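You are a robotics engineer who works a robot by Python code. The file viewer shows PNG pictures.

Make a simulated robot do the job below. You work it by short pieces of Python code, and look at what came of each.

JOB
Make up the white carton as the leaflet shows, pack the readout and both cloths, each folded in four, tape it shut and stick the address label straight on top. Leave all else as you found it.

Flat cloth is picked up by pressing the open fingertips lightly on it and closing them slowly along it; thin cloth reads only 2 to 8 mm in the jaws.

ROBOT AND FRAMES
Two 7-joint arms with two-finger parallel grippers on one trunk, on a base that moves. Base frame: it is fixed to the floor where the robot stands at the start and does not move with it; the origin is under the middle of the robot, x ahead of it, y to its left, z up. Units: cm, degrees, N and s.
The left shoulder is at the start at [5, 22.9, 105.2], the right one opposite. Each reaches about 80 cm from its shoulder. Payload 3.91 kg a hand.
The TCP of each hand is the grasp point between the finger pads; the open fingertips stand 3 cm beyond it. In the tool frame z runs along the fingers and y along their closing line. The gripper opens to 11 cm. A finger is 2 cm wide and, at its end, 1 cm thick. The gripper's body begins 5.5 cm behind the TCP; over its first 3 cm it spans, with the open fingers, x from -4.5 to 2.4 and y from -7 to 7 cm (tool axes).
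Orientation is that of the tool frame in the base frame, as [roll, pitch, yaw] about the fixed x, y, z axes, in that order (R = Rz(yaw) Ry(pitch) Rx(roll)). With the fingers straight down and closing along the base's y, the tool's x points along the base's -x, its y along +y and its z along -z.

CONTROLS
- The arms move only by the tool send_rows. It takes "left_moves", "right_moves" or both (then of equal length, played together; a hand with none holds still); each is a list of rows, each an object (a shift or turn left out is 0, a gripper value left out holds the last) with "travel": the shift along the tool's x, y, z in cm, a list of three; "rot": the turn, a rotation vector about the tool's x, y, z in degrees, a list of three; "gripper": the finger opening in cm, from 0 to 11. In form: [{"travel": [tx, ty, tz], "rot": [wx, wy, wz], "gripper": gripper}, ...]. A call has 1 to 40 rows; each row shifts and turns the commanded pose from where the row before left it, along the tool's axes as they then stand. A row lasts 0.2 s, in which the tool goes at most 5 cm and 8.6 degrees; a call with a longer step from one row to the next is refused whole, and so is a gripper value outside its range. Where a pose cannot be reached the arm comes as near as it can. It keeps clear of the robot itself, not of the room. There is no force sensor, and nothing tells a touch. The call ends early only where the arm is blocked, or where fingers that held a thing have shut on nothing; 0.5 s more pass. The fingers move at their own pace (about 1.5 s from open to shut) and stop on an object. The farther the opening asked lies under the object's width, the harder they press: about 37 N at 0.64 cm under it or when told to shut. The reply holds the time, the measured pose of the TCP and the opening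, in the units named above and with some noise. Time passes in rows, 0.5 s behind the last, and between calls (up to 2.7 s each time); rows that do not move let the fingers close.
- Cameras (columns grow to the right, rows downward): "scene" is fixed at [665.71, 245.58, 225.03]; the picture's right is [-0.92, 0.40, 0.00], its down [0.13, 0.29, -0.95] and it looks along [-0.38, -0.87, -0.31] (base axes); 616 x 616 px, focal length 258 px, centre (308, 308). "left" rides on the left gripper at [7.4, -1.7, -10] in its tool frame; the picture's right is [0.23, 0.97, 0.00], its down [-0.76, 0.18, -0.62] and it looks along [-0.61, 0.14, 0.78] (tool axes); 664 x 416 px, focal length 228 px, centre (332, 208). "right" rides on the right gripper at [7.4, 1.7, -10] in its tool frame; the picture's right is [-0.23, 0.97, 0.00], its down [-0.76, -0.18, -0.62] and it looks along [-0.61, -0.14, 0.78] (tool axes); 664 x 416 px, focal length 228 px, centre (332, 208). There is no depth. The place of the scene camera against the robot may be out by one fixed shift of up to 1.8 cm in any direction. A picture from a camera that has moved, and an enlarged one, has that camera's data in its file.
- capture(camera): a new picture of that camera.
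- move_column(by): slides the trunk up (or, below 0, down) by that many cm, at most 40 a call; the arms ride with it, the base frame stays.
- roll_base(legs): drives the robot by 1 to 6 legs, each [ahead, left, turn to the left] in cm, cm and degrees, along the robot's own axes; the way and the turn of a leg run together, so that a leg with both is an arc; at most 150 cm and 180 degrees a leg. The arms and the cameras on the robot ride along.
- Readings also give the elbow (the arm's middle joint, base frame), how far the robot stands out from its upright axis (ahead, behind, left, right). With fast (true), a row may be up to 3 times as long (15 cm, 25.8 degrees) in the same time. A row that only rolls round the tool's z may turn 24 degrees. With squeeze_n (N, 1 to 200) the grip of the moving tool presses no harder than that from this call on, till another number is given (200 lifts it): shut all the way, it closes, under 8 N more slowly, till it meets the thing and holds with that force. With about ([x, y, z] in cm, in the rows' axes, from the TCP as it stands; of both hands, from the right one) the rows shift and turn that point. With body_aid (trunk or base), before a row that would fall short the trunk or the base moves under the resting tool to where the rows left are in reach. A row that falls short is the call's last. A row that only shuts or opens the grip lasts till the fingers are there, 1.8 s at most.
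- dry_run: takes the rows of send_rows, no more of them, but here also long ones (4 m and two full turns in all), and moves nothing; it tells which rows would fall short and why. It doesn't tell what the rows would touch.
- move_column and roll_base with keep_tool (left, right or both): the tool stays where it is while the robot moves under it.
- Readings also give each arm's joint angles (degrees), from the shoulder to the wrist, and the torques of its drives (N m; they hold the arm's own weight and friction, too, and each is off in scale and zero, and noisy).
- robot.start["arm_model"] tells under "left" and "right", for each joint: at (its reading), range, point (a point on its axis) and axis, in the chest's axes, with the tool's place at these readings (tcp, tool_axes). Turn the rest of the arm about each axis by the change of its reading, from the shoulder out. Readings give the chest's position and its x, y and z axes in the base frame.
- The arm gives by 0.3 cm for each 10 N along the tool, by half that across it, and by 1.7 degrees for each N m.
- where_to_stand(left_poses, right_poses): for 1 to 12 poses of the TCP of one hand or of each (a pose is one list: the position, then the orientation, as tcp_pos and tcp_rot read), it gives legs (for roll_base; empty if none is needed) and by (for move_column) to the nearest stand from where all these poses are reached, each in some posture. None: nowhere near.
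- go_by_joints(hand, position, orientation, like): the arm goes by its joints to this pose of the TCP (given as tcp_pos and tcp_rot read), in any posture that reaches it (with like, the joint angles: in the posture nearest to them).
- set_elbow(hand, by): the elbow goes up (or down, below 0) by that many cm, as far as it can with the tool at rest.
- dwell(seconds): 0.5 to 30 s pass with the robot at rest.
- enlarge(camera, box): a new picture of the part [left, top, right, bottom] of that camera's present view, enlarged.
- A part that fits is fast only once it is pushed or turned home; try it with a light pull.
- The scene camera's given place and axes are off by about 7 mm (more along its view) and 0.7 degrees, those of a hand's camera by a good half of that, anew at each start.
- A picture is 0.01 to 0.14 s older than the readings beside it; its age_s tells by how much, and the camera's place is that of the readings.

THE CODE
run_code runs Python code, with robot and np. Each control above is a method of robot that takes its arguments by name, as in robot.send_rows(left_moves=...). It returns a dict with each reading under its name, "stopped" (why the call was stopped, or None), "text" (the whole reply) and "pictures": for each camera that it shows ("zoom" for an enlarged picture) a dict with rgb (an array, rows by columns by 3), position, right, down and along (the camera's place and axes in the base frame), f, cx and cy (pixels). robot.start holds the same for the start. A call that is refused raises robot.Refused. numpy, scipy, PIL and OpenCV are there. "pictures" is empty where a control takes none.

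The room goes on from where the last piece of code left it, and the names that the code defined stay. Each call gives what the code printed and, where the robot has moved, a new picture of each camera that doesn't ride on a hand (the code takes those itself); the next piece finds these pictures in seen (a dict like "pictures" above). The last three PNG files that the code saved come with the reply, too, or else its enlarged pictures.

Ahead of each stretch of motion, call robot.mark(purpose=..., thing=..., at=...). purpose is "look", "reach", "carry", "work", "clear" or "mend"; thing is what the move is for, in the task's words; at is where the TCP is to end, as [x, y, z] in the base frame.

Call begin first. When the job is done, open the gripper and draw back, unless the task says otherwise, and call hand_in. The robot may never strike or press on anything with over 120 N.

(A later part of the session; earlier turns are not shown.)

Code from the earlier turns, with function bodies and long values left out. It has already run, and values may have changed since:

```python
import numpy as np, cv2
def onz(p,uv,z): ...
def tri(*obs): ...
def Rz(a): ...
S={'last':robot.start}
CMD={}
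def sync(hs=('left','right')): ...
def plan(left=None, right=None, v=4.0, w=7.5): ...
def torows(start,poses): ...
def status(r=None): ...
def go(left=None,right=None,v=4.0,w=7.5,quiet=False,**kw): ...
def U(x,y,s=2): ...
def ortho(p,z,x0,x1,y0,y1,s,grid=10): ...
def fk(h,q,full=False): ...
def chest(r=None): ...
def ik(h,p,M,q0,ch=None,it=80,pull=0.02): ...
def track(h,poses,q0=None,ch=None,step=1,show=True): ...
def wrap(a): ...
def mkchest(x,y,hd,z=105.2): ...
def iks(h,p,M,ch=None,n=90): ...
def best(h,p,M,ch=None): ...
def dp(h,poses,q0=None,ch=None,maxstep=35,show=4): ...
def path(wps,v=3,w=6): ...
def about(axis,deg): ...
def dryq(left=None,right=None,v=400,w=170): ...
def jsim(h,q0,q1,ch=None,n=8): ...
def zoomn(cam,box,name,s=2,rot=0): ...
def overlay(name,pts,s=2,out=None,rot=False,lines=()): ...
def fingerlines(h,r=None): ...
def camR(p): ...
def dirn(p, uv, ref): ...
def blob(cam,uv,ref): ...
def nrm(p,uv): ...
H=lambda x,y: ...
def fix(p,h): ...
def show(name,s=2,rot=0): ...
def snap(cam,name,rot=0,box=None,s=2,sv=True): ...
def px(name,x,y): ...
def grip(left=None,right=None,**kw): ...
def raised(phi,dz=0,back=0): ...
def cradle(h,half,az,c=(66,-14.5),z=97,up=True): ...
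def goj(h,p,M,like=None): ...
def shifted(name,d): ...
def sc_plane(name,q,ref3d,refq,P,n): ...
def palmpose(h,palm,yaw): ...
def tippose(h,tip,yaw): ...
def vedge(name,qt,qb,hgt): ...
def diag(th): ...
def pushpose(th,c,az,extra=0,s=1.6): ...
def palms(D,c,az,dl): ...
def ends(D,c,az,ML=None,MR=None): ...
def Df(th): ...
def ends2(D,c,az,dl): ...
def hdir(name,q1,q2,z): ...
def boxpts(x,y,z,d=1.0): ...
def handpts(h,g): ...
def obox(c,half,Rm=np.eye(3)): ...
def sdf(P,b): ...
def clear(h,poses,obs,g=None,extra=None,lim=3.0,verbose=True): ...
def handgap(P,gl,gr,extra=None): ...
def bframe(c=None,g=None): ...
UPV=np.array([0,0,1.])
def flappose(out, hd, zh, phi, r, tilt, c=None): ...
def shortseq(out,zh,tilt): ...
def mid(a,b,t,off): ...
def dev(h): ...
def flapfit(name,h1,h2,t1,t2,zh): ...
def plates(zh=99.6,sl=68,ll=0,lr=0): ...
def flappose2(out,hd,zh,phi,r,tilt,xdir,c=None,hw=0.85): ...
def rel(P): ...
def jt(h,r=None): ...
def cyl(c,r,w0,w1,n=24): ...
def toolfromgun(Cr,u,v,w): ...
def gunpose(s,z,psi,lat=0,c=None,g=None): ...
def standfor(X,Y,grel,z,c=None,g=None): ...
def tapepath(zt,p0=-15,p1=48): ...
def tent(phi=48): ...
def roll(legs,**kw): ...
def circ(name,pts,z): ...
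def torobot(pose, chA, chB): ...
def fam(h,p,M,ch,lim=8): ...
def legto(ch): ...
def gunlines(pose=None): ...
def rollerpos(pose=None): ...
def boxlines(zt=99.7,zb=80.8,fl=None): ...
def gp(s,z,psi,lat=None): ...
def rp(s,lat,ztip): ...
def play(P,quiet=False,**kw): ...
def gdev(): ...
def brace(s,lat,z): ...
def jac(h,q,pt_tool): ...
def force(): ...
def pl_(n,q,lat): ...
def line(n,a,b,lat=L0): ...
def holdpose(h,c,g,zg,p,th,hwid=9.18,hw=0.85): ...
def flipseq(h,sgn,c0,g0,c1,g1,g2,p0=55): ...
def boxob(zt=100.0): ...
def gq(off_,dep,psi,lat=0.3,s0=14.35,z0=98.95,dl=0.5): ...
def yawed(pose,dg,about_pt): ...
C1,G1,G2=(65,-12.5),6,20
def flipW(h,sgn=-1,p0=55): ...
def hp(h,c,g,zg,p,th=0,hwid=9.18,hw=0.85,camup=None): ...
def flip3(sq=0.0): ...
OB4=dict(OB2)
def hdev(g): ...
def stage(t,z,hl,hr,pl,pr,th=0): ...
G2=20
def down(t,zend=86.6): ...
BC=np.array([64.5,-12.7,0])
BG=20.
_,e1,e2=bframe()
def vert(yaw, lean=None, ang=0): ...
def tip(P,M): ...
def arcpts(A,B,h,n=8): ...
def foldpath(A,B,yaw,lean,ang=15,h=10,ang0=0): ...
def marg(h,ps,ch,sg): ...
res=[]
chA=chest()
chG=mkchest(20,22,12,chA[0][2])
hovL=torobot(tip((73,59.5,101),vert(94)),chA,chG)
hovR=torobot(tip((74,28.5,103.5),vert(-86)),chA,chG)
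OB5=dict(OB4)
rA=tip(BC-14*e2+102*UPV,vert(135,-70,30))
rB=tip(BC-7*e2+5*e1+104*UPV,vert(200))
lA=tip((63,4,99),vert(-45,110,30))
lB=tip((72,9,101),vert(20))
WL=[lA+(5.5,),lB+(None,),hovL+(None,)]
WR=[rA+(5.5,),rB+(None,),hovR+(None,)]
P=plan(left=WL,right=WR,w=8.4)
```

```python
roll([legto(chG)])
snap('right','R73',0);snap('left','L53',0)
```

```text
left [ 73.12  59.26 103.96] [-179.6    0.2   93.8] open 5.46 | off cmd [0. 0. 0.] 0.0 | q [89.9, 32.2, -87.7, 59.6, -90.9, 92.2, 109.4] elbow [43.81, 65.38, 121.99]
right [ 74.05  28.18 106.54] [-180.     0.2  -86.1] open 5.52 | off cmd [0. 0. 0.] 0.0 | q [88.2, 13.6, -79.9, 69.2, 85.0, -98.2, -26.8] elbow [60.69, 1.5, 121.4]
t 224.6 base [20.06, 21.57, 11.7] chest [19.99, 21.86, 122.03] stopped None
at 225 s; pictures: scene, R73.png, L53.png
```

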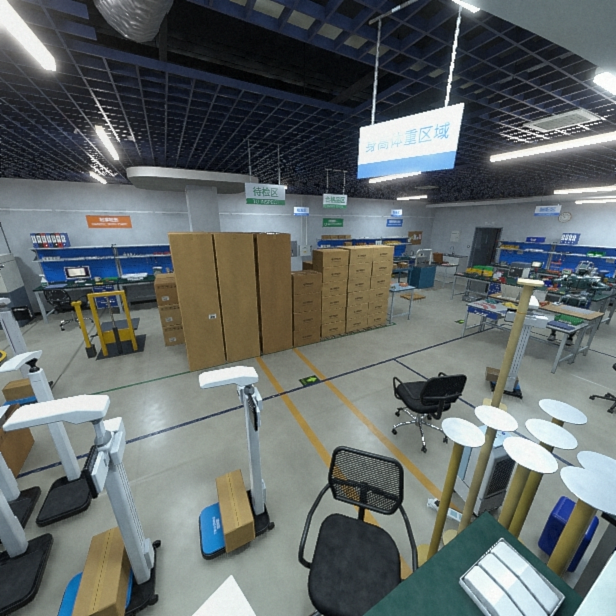

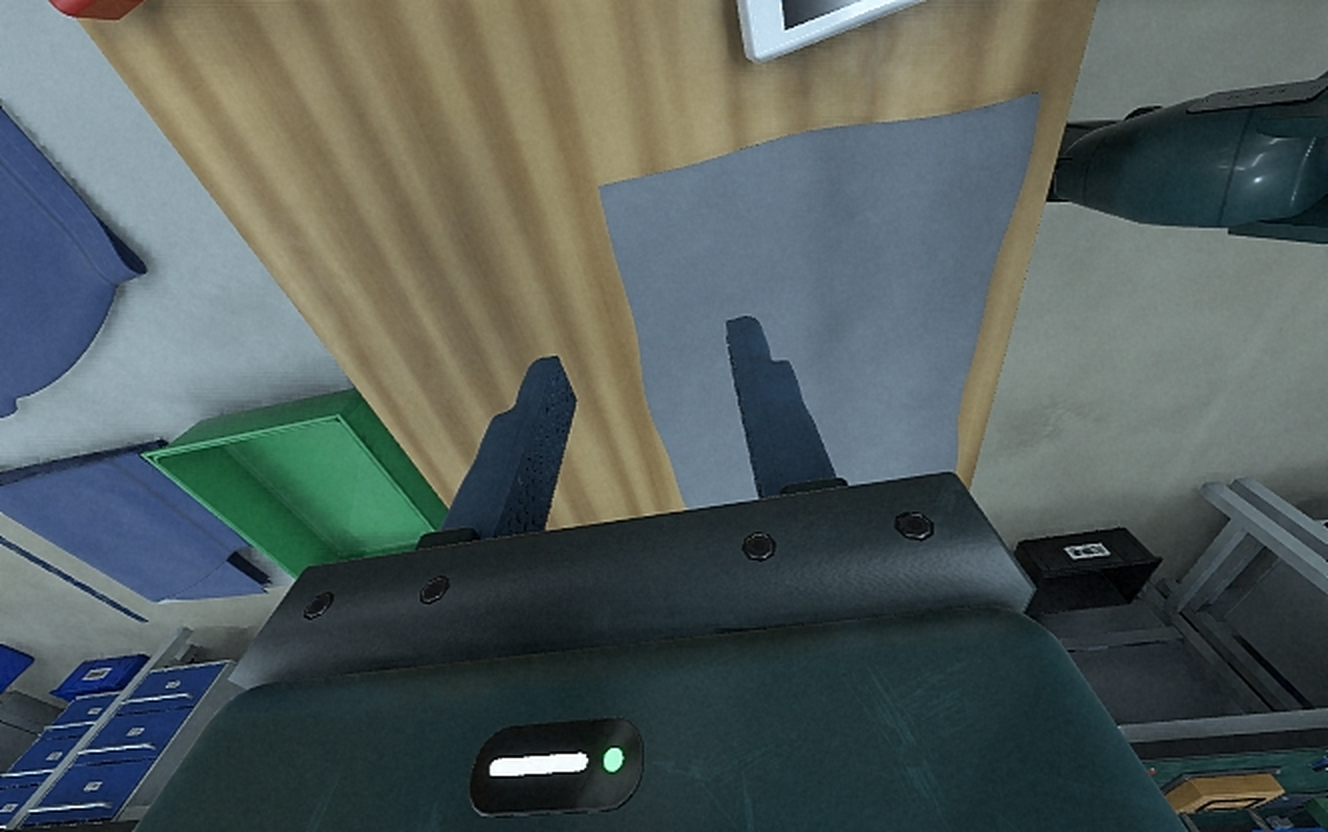

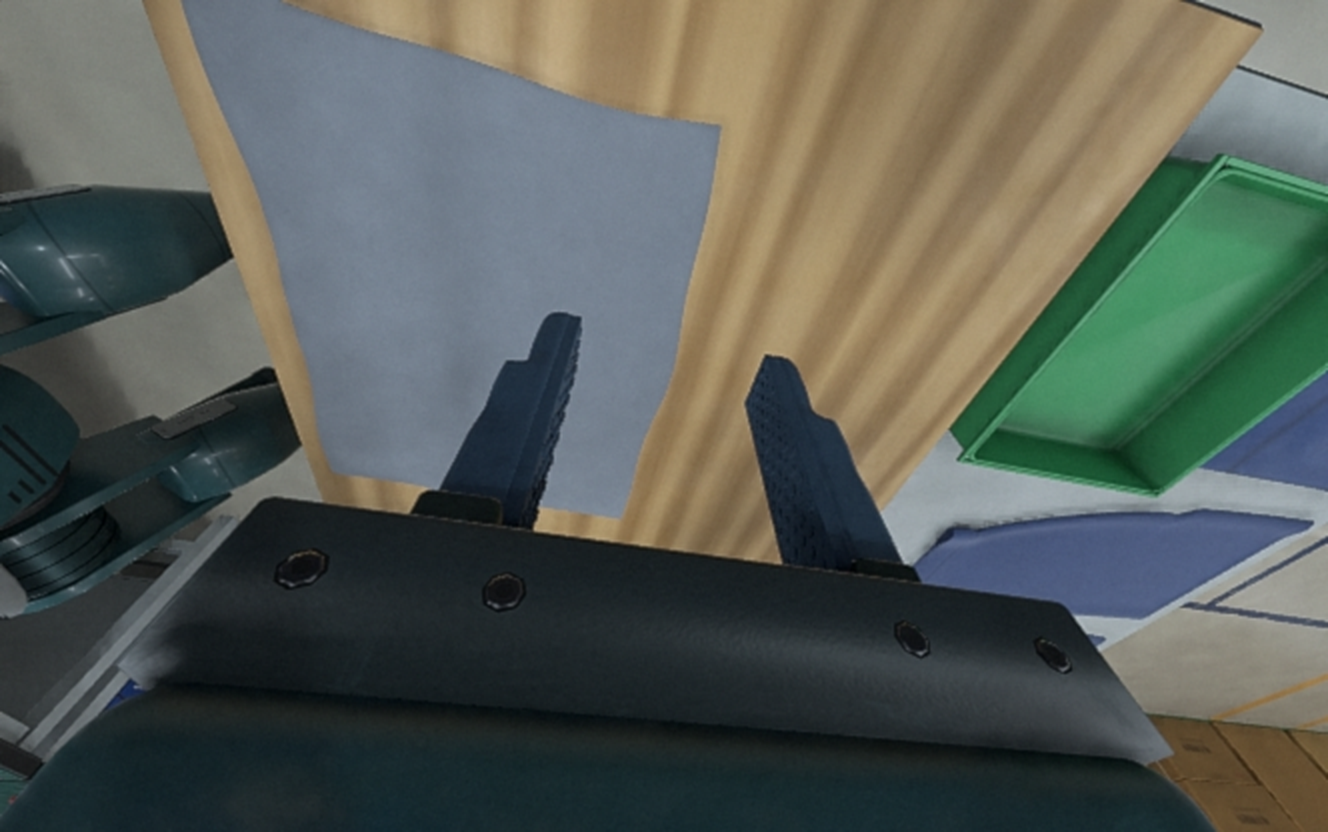

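```python
for q in[(598,186),(1038,93),(612,250),(640,370),(683,508),(1026,170),(988,300),(957,470)]: print('R',q,onz(*px('R73',*q),80.9))
for q in[(721,126),(714,180),(622,519),(332,471),(283,2),(183,0),(235,140),(280,290)]: print('L',q,onz(*px('L53',*q),80.8))
print(tri(px('R73',598,186),px('L53',622,519)),tri(px('R73',1038,93),px('L53',332,471)))
print('table edge',[onz(*px('R73',*q),80.8) for q in[(1097,0),(972,485)]],[onz(*px('L53',*q),80.8) for q in[(144,0),(325,503),(1262,28)]])
```

```text
R (598, 186) [78.16 26.83 80.9 ]
R (1038, 93) [48.86 26.   80.9 ]
R (612, 250) [78.21 31.45 80.9 ]
R (640, 370) [78.17 42.72 80.9 ]
R (683, 508) [76.83 62.89 80.9 ]
R (1026, 170) [48.15 30.6  80.9 ]
R (988, 300) [48.07 40.47 80.9 ]
R (957, 470) [45.85 61.22 80.9 ]
L (721, 126) [75.11 64.1  80.8 ]
L (714, 180) [75.73 61.21 80.8 ]
L (622, 519) [77.83 26.31 80.8 ]
L (332, 471) [48.06 25.29 80.8 ]
L (283, 2) [50.95 62.74 80.8 ]
L (183, 0) [45.9  61.34 80.8 ]
L (235, 140) [46.75 54.95 80.8 ]
L (280, 290) [47.26 45.02 80.8 ]
(array([77.93, 26.77, 81.2 ]), [0.18, 0.18]) (array([48.7 , 25.99, 81.19]), [0.29, 0.29])
table edge [array([46.94, 21.82, 80.8 ]), array([43.5 , 64.16, 80.8 ])] [array([43.93, 60.75, 80.8 ]), array([46.59, 19.77, 80.8 ]), array([101.5 ,  76.58,  80.8 ])]
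at 225 s; pictures: none, as the robot has not moved
```

```python
ca=Rz(4.6)@[1,0,0]
PL=np.array([75.75,61.3,0])-3.1*ca;PR=np.array([78.2,29.6,0])-3.1*ca
MLc,MRc=vert(94.6),vert(-85.4)
go(left=[tip(PL+84*UPV,MLc)+(None,),tip(PL+81.7*UPV,MLc)+(None,2.4)],right=[tip(PR+84*UPV,MRc)+(None,),tip(PR+81.7*UPV,MRc)+(None,2.4)])
d0={h:dev(h) for h in('left','right')}
snap('right','R74',0,box=[180,90,480,280]);snap('left','L54',0,box=[180,90,480,280])
```

```text
left [72.68 61.09 84.63] [179.9   0.   94.4] open 5.46 | off cmd [ 0.02  0.04 -0.07] 0.2 | q [71.7, 27.0, -90.6, 45.6, -95.6, 72.1, 102.1] elbow [44.11, 62.89, 112.99]
right [75.11 29.34 84.72] [179.8   0.  -85.3] open 5.52 | off cmd [ 0.   -0.01  0.02] 0.2 | q [69.2, 5.3, -87.9, 50.2, 73.9, -77.1, -36.5] elbow [58.2, 5.59, 110.99]
t 226.3 base [20.06, 21.59, 11.7] chest [19.99, 21.85, 122.0] stopped None
at 226 s; pictures: scene, R74.png, L54.png
```

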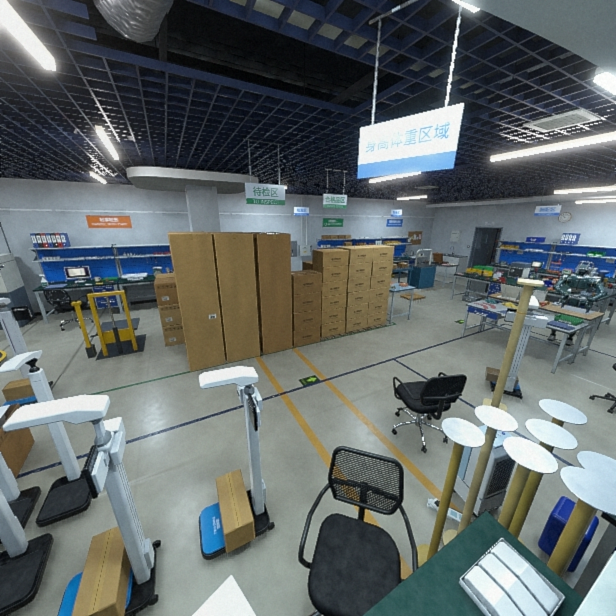

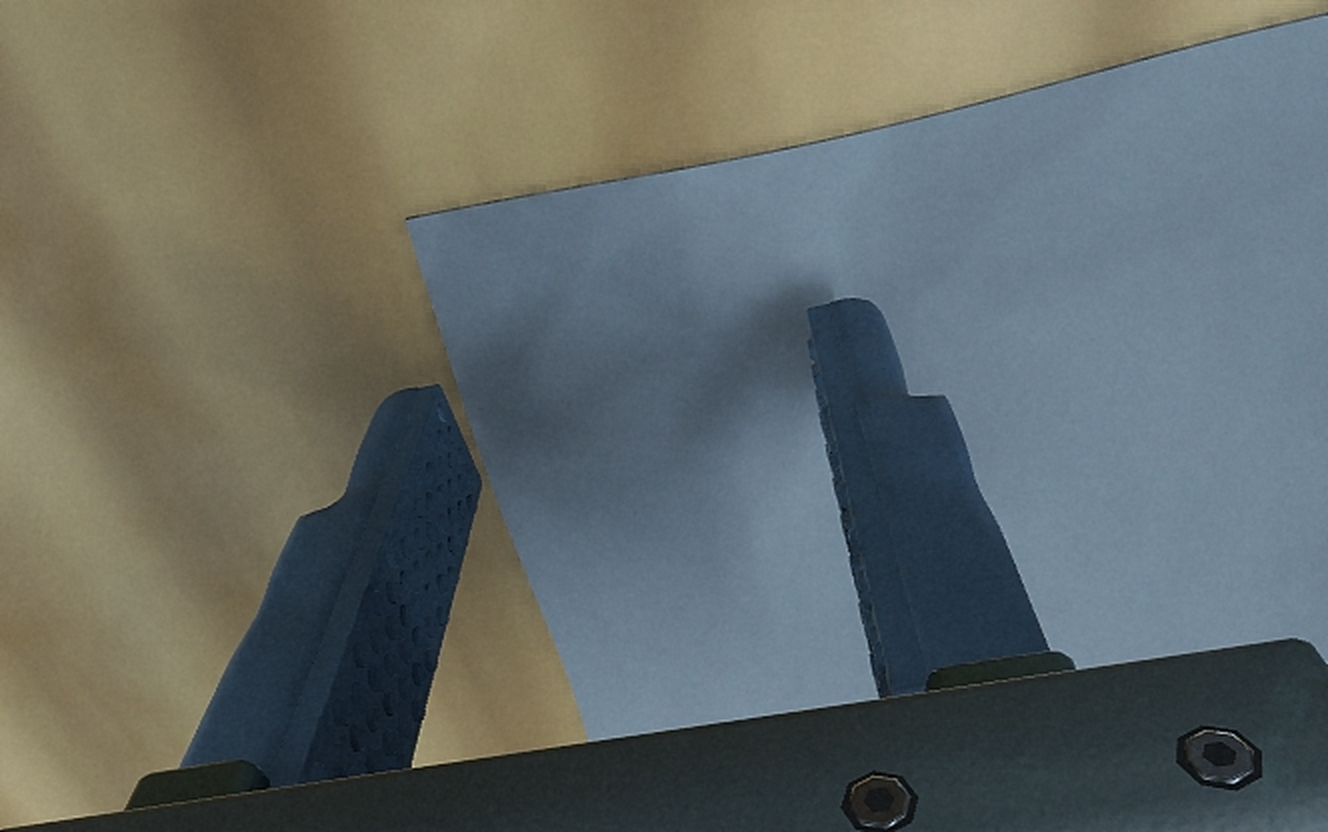

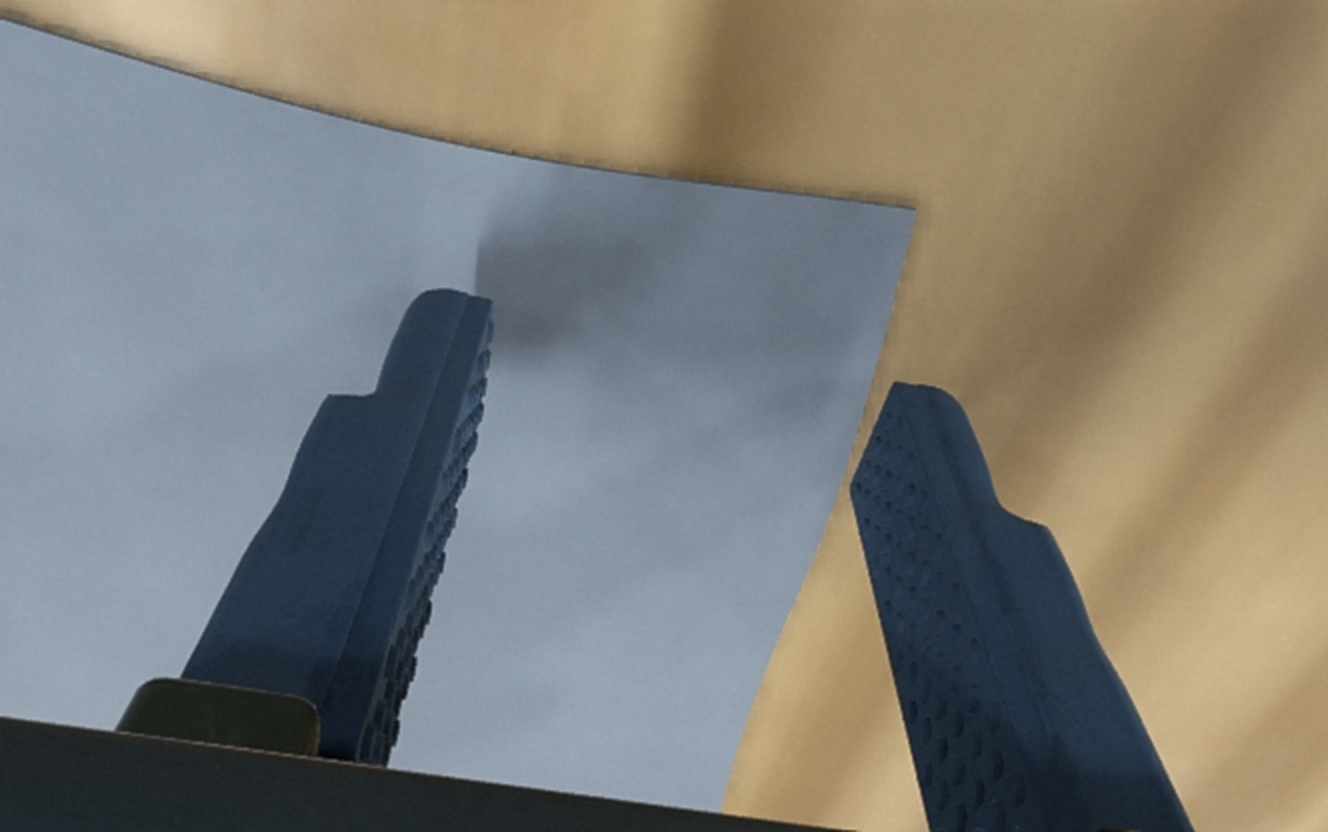

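```python
XR=tri(px('R73',598,186),px('R74',406,218));XL=tri(px('L53',721,126),px('L54',917,209));print(XR,XL)
print(onz(*px('R74',450,360),80.9),onz(*px('L54',878,360),80.8))
PL=PL-0.15*ca;PR=PR-0.15*ca
go(left=[tip(PL+80.75*UPV,MLc)+(None,0.6)],right=[tip(PR+80.85*UPV,MRc)+(None,0.6)])
print({h:dev(h)-d0[h] for h in d0})
```

```text
(array([78.6 , 27.11, 78.87]), [0.15, 0.15]) (array([75.23, 64.09, 80.16]), [0.05, 0.05])
[78.06 28.66 80.9 ] [75.49 62.04 80.8 ]
left [72.46 60.99 83.81] [179.8   0.   94.4] open 5.46 | off cmd [-0.05 -0.05  0.06] 0.3 | q [70.9, 26.7, -90.7, 45.2, -95.8, 71.2, 102.0] elbow [44.1, 62.82, 112.6]
right [74.89 29.31 83.82] [179.8   0.  -85.3] open 5.52 | off cmd [-0.07 -0.03 -0.03] 0.2 | q [68.3, 5.1, -88.1, 49.7, 73.4, -76.2, -36.5] elbow [57.98, 5.7, 110.61]
t 227.2 base [20.06, 21.59, 11.7] chest [19.99, 21.84, 121.99] stopped None
{'left': array([-0.07, -0.09,  0.13]), 'right': array([-0.07, -0.02, -0.05])}
at 227 s; pictures: scene
```

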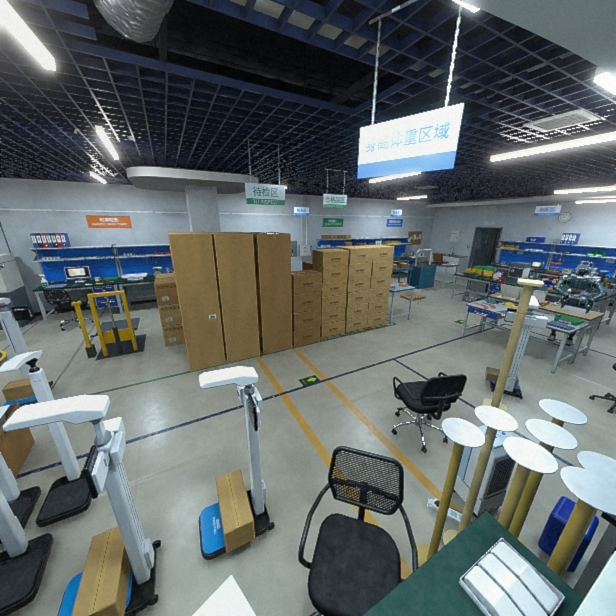

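```python
go(left=[tip(PL+80.55*UPV,MLc)+(None,0.6)],right=[tip(PR+80.45*UPV,MRc)+(None,0.6)])
print({h:dev(h)-d0[h] for h in d0})
snap('right','R75',0,box=[180,90,480,280]);snap('left','L55',0,box=[180,90,480,280])
```

```text
left [72.44 61.01 83.62] [179.8  -0.1  94.4] open 5.46 | off cmd [-0.07 -0.03  0.07] 0.3 | q [70.6, 26.5, -90.7, 44.7, -95.8, 71.0, 101.8] elbow [44.1, 62.6, 112.5]
right [74.93 29.3  83.74] [-179.9    0.1  -85.4] open 5.5 | off cmd [-0.03 -0.04  0.29] 0.1 | q [68.2, 5.0, -88.1, 49.4, 73.2, -75.9, -36.6] elbow [58.02, 5.7, 110.51]
t 227.8 base [20.05, 21.59, 11.7] chest [19.91, 21.83, 121.98] stopped None
{'left': array([-0.09, -0.07,  0.14]), 'right': array([-0.03, -0.03,  0.27])}
at 228 s; pictures: scene, R75.png, L55.png
```

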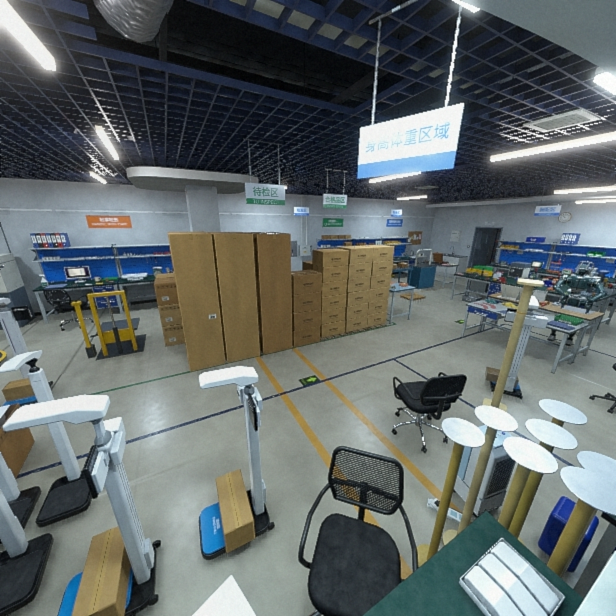

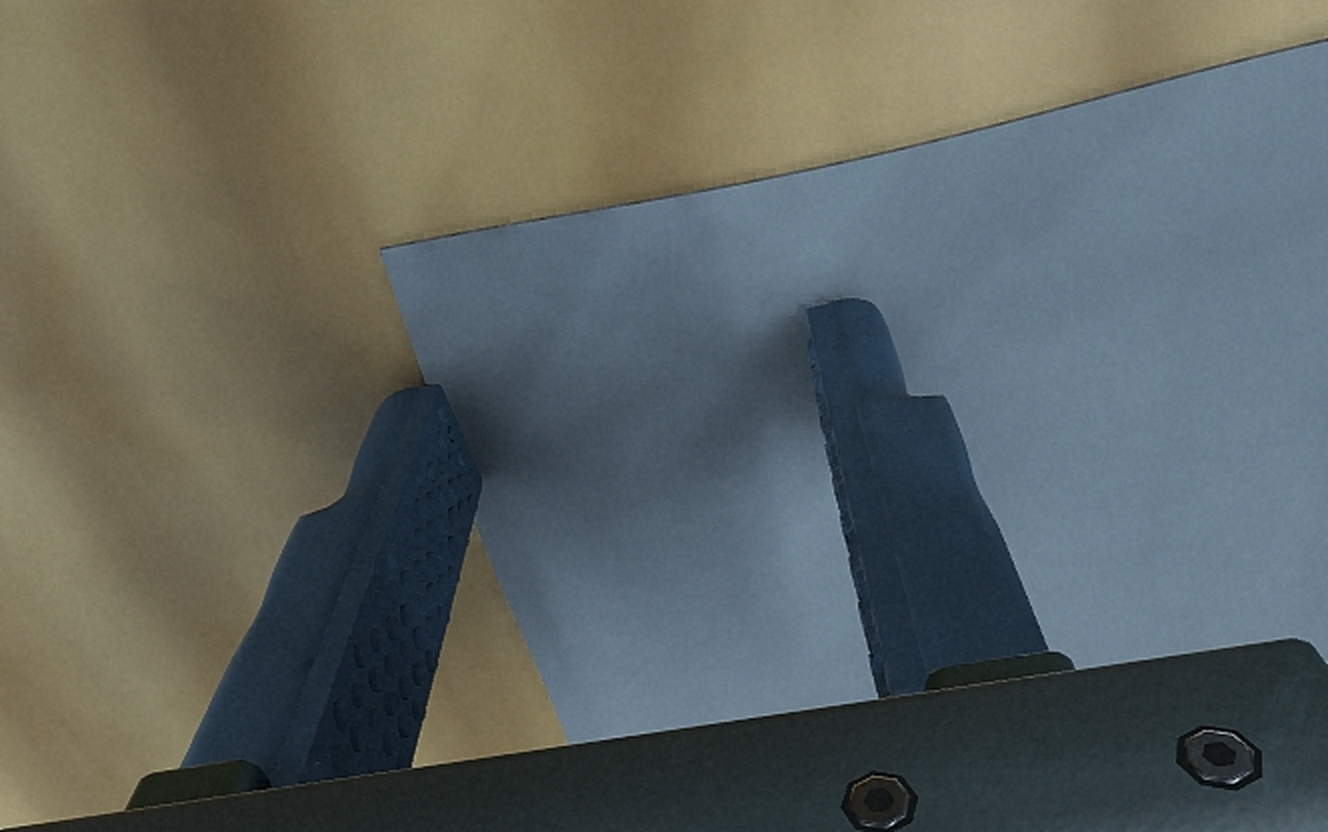

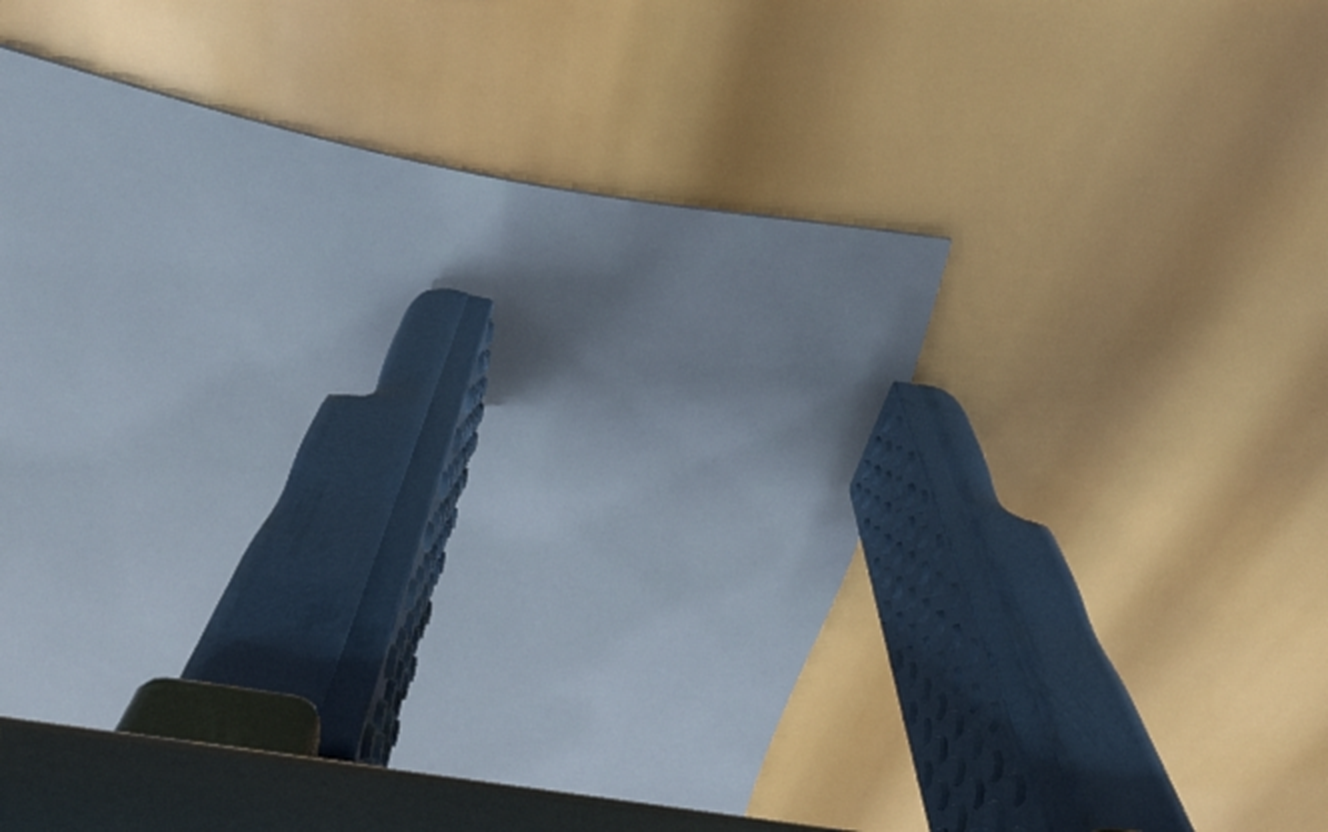

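```python
z=80.15
go(left=[tip(PL+z*UPV,MLc)+(None,0.6)],quiet=True);e=dev('left')[2]-0.07;print(z,e)
if e<0.15:
    z-=0.25;go(left=[tip(PL+z*UPV,MLc)+(None,0.6)],quiet=True);e=dev('left')[2]-0.07;print(z,e)
def closeslow(hs,g0,g1=0.0,step=0.6,shift=None):
    gs=list(np.arange(g0-step,max(g1,1.25),-step))+[g1]
    P={}
    for h in hs:
        p,M=CMD[h];sh=np.zeros(3) if not shift else np.array(shift[h],float)
        # a tiny wiggle-free drift keeps each row an ordinary 0.2 s row
        P[h]=[(p+sh*(g0-g)/(g0-g1),M,float(g)) for g in gs]+[(p+sh,M,None)]*2
    return play(P)
if e>0.12:
    robot.mark(purpose='reach',thing='grey cloth, pinching its far edge',at=[float(x) for x in CMD['left'][0]])
    closeslow(('left','right'),5.5)
    snap('right','R76',0,box=[180,90,480,280]);snap('left','L56',0,box=[180,90,480,280])
```

```text
80.15 0.15999999999998976
left [72.55 61.05 83.37] [179.7   0.1  94.5] open 0.29 | off cmd [0.04 0.01 0.22] 0.3 | q [70.4, 26.1, -90.6, 43.7, -95.7, 70.7, 101.2] elbow [44.21, 62.4, 112.29]
right [74.93 29.33 83.73] [-179.8    0.1  -85.3] open 0.18 | off cmd [-0.03 -0.01  0.28] 0.2 | q [68.1, 5.0, -87.8, 49.5, 72.9, -75.9, -36.6] elbow [58.01, 5.7, 110.4]
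t 251.6 base [20.06, 21.59, 11.7] chest [19.92, 21.82, 121.96] stopped None
at 252 s; pictures: scene, R76.png, L56.png
```

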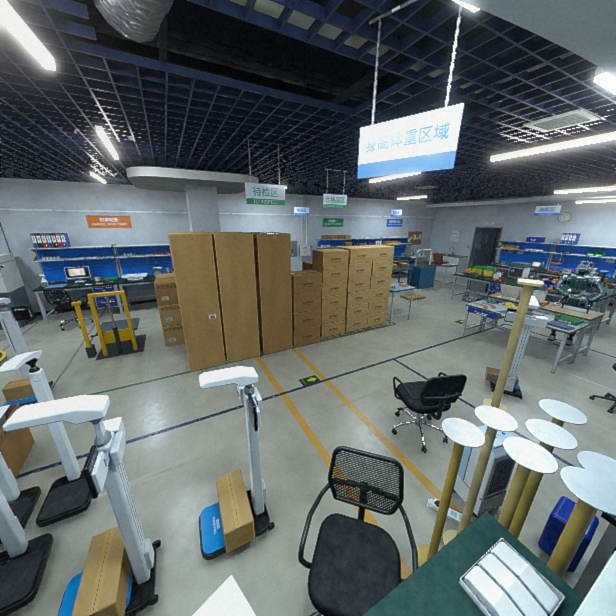

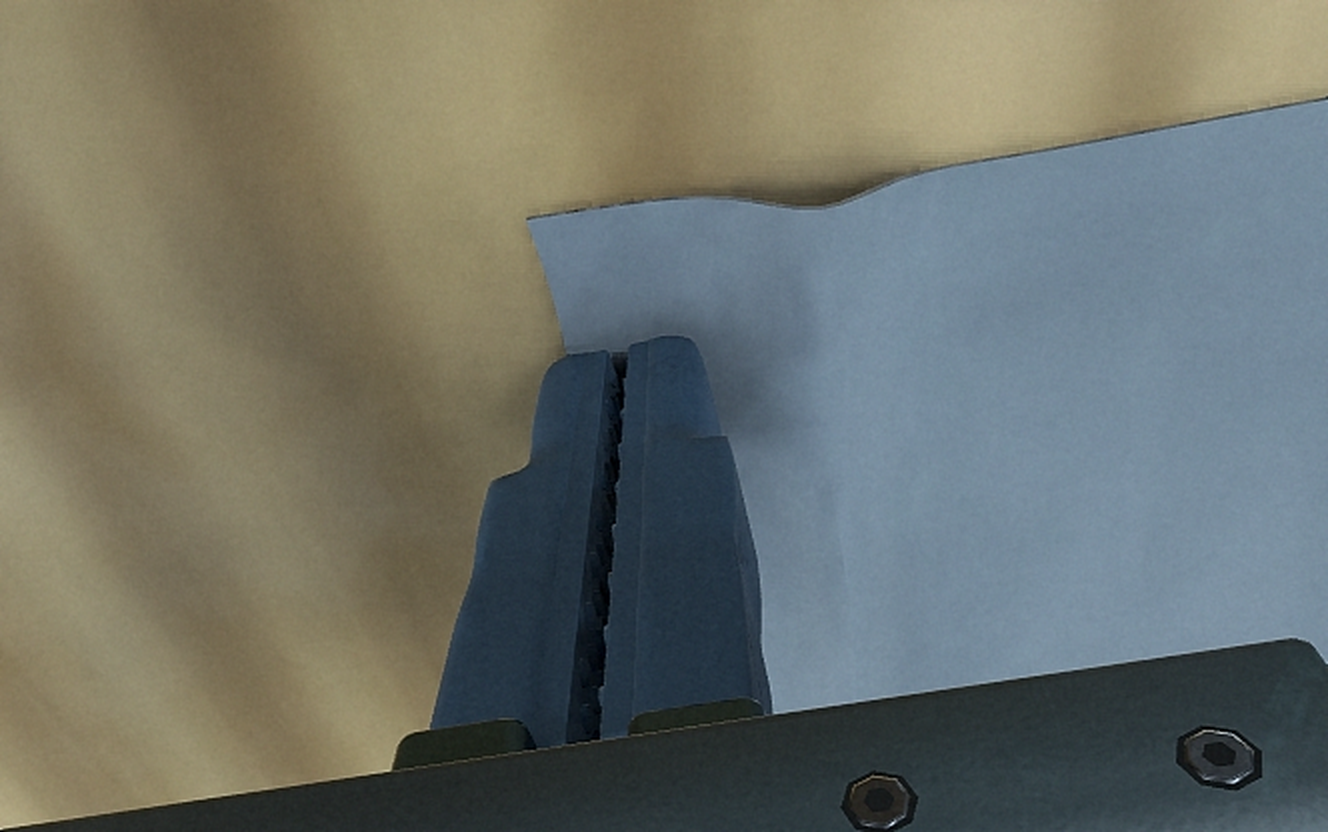

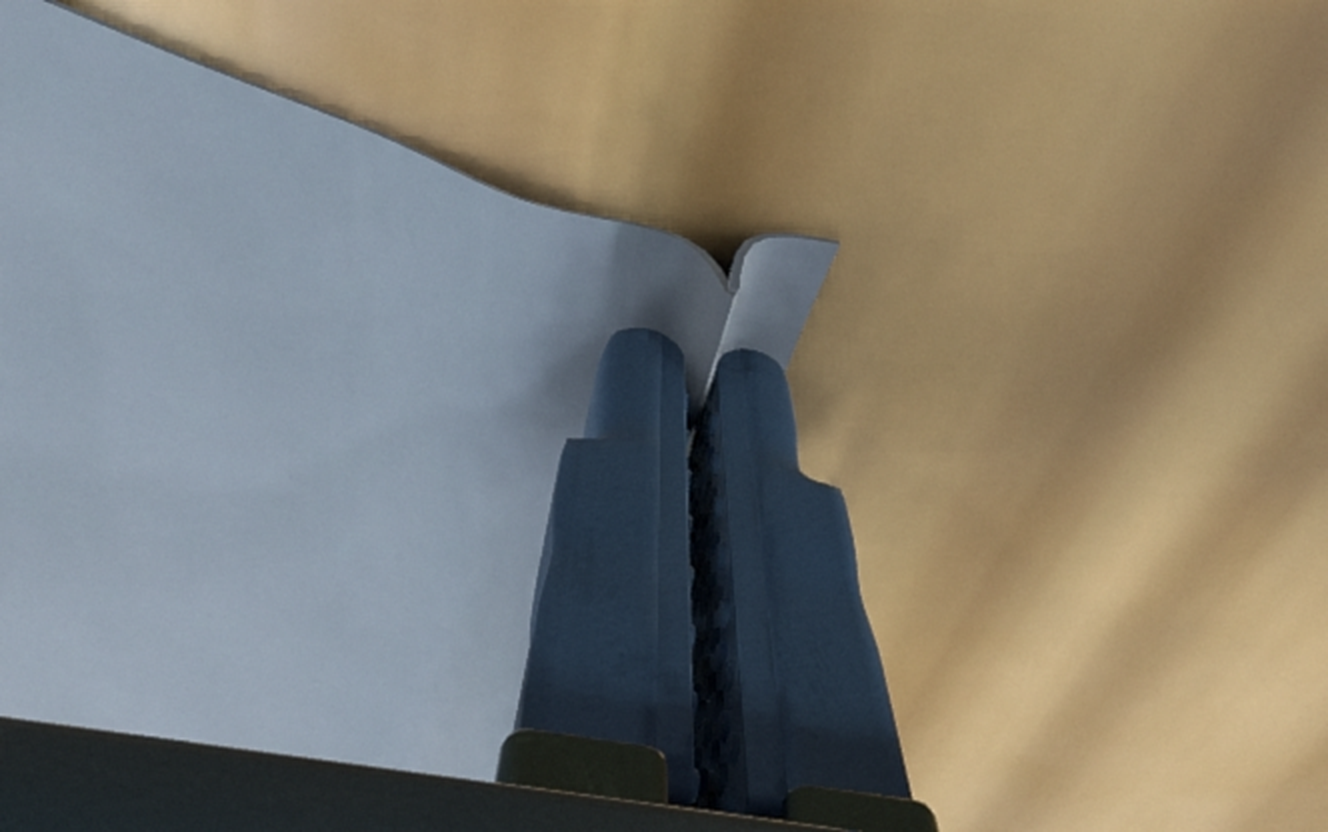

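```python
go(left=[tip(PL+82.4*UPV,MLc)+(None,1.2)],right=[tip(PR+82.7*UPV,MRc)+(None,1.2)])
snap('right','R77',0,box=[130,60,530,310]);snap('left','L57',0,box=[130,60,530,310])
```

```text
left [72.45 61.03 85.41] [179.9   0.   94.4] open 0.29 | off cmd [-0.06 -0.01  0.01] 0.2 | q [72.3, 28.2, -90.5, 47.9, -95.8, 72.9, 103.2] elbow [43.81, 63.39, 113.42]
right [74.89 29.33 85.73] [-179.9    0.   -85.2] open 0.0 | off cmd [-0.07 -0.01  0.03] 0.2 | q [69.6, 6.4, -87.0, 52.9, 73.2, -78.5, -35.1] elbow [58.4, 5.01, 111.3]
t 252.6 base [20.06, 21.59, 11.7] chest [19.99, 21.84, 121.97] stopped None
at 253 s; pictures: scene, R77.png, L57.png
```

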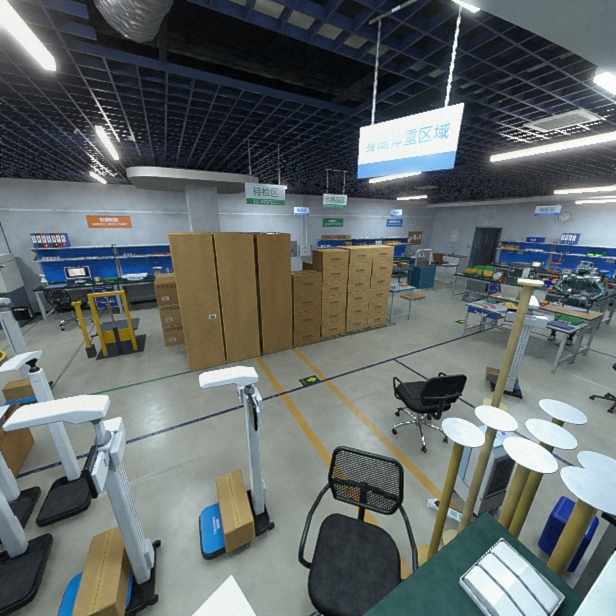

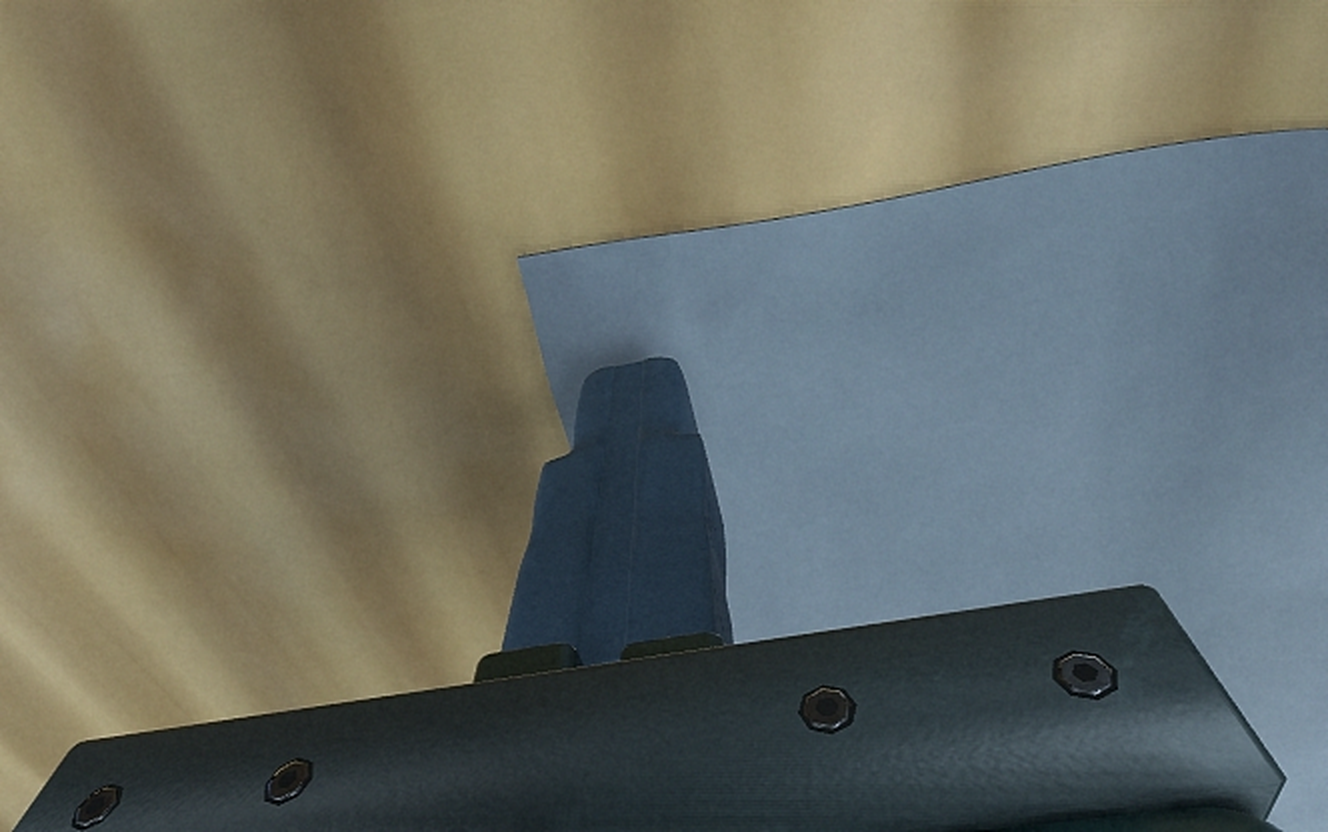

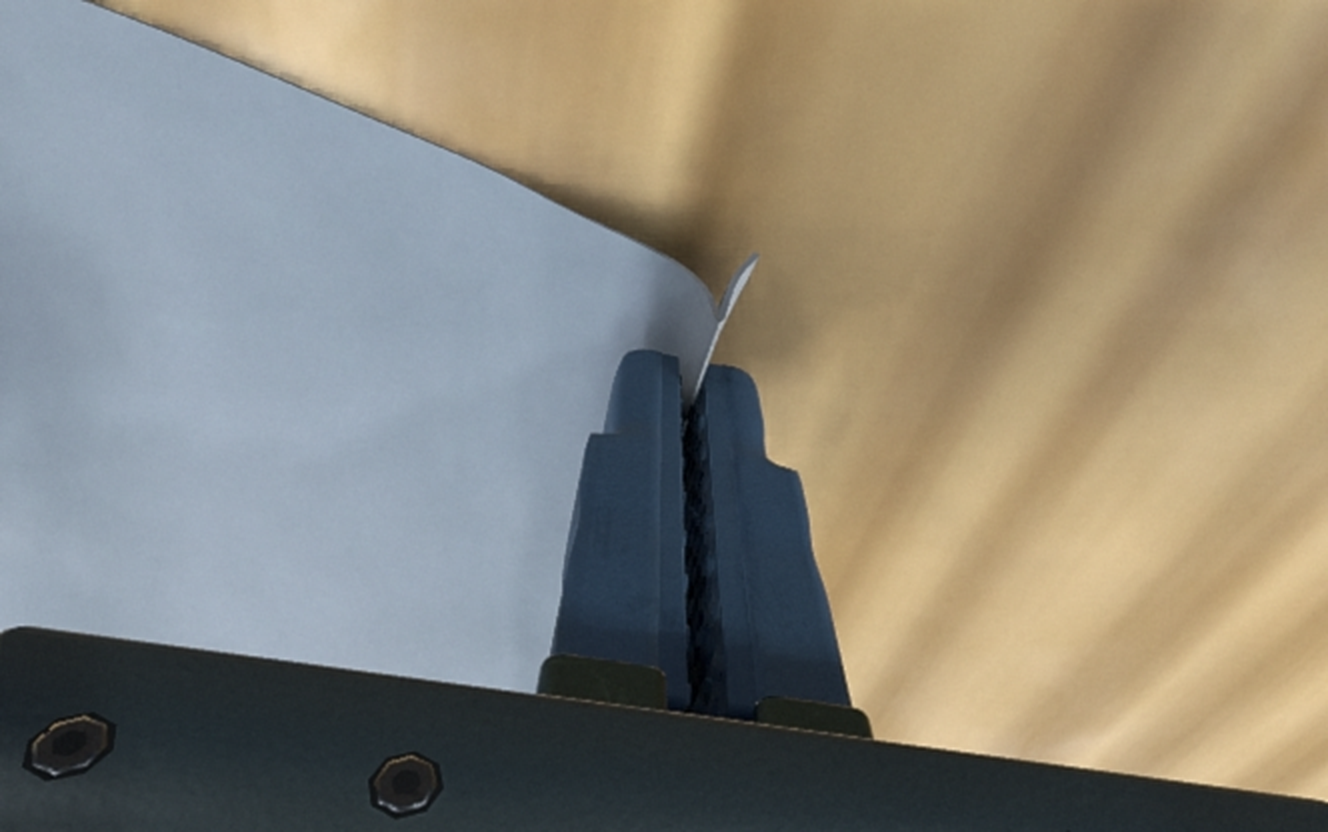

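```python
A,B=onz(*px('R77',518,257),80.75),onz(*px('R77',570,445),80.75);print(A,B)
E=A+(B-A)*(29.7-A[1])/(B[1]-A[1]);E[2]=0;print(E)
g0=5.8;PR=E-(0.45+g0/2)*ca
robot.mark(purpose='mend',thing='grey cloth, pinching its right far corner again',at=[float(x) for x in PR+83.7*UPV])
go(right=[tip(PR+0.8*ca+82.5*UPV,MRc)+(g0,0.5),tip(PR+81.6*UPV,MRc)+(None,0.5),tip(PR+80.55*UPV,MRc)+(None,0.6)])
snap('right','R78',0,box=[180,90,480,280])
```

```text
[77.14 26.67 80.75] [77.15 31.45 80.75]
[77.14 29.7   0.  ]
left [72.43 61.03 85.42] [179.9   0.   94.4] open 0.29 | off cmd [-0.08 -0.01  0.02] 0.2 | q [72.3, 28.2, -90.5, 47.9, -95.8, 72.9, 103.1] elbow [43.81, 63.39, 113.42]
right [73.79 29.39 83.73] [-179.8    0.1  -85.3] open 5.79 | off cmd [-0.02 -0.04  0.18] 0.2 | q [68.4, 6.6, -89.7, 53.9, 73.5, -75.7, -33.4] elbow [58.21, 4.91, 110.61]
t 254.1 base [20.06, 21.59, 11.7] chest [19.95, 21.83, 121.98] stopped None
at 254 s; pictures: scene, R78.png
```

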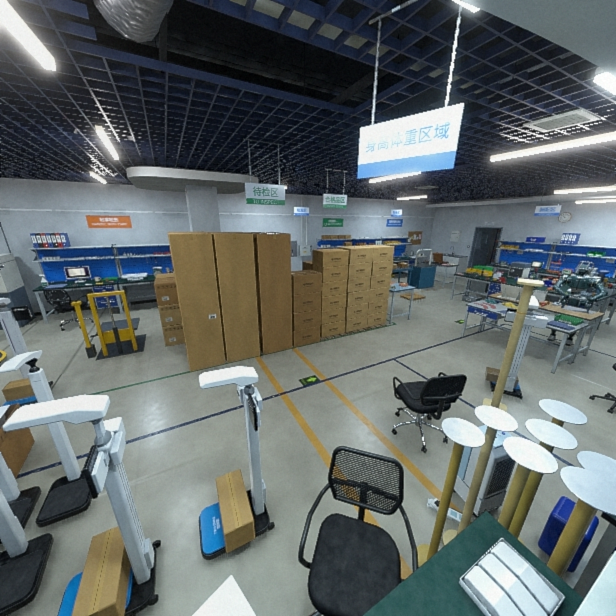

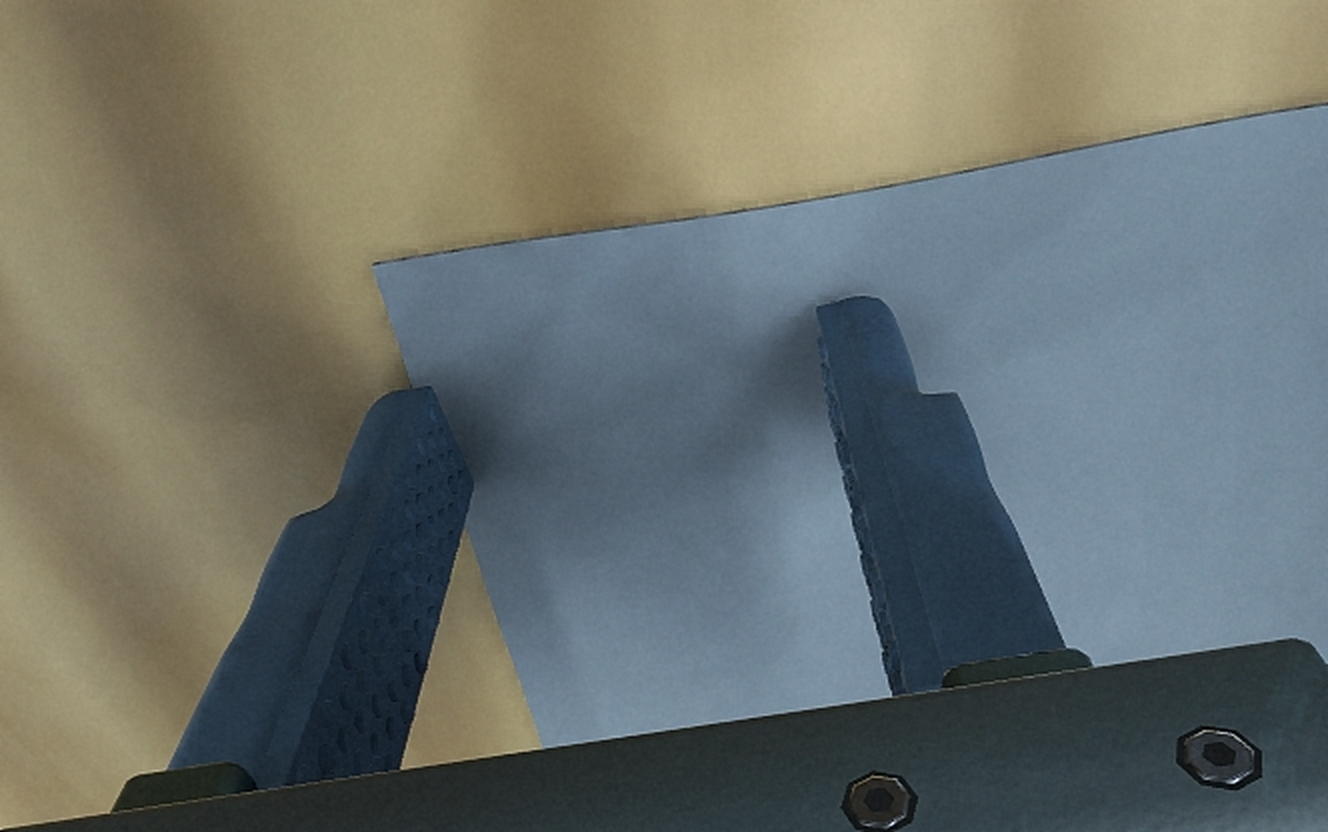

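```python
def sweep(hs,g0,g1,dirs,step=0.45,frac=0.5,tail=0):
    n=int(np.ceil((g0-g1)/step));P={}
    for h in hs:
        p,M=CMD[h];gs=np.linspace(g0,g1,n+1)[1:];gs=[0.0 if g<1.2 else g for g in gs]
        gl=np.linspace(g0,g1,n+1)[1:]
        P[h]=[(p+np.array(dirs[h])*frac*(g0-x),M,float(g)) for g,x in zip(gs,gl)]
        P[h]+=[(P[h][-1][0],M,None)]*tail
    return play(P)
sweep(['right'],5.8,3.3,{'right':-ca})
snap('right','R79',0,box=[180,90,480,280])
```

```text
left [72.43 61.04 85.4 ] [179.9   0.   94.4] open 0.29 | off cmd [-0.08  0.    0.  ] 0.2 | q [72.3, 28.2, -90.5, 47.9, -95.8, 72.9, 103.1] elbow [43.81, 63.39, 113.42]
right [72.62 29.39 83.71] [-179.8    0.   -85.3] open 3.17 | off cmd [0.06 0.06 0.16] 0.2 | q [68.1, 8.0, -89.9, 58.2, 72.6, -76.1, -30.5] elbow [58.19, 4.1, 110.41]
t 255.5 base [20.06, 21.59, 11.7] chest [19.97, 21.84, 121.97] stopped None
at 256 s; pictures: scene, R79.png
```

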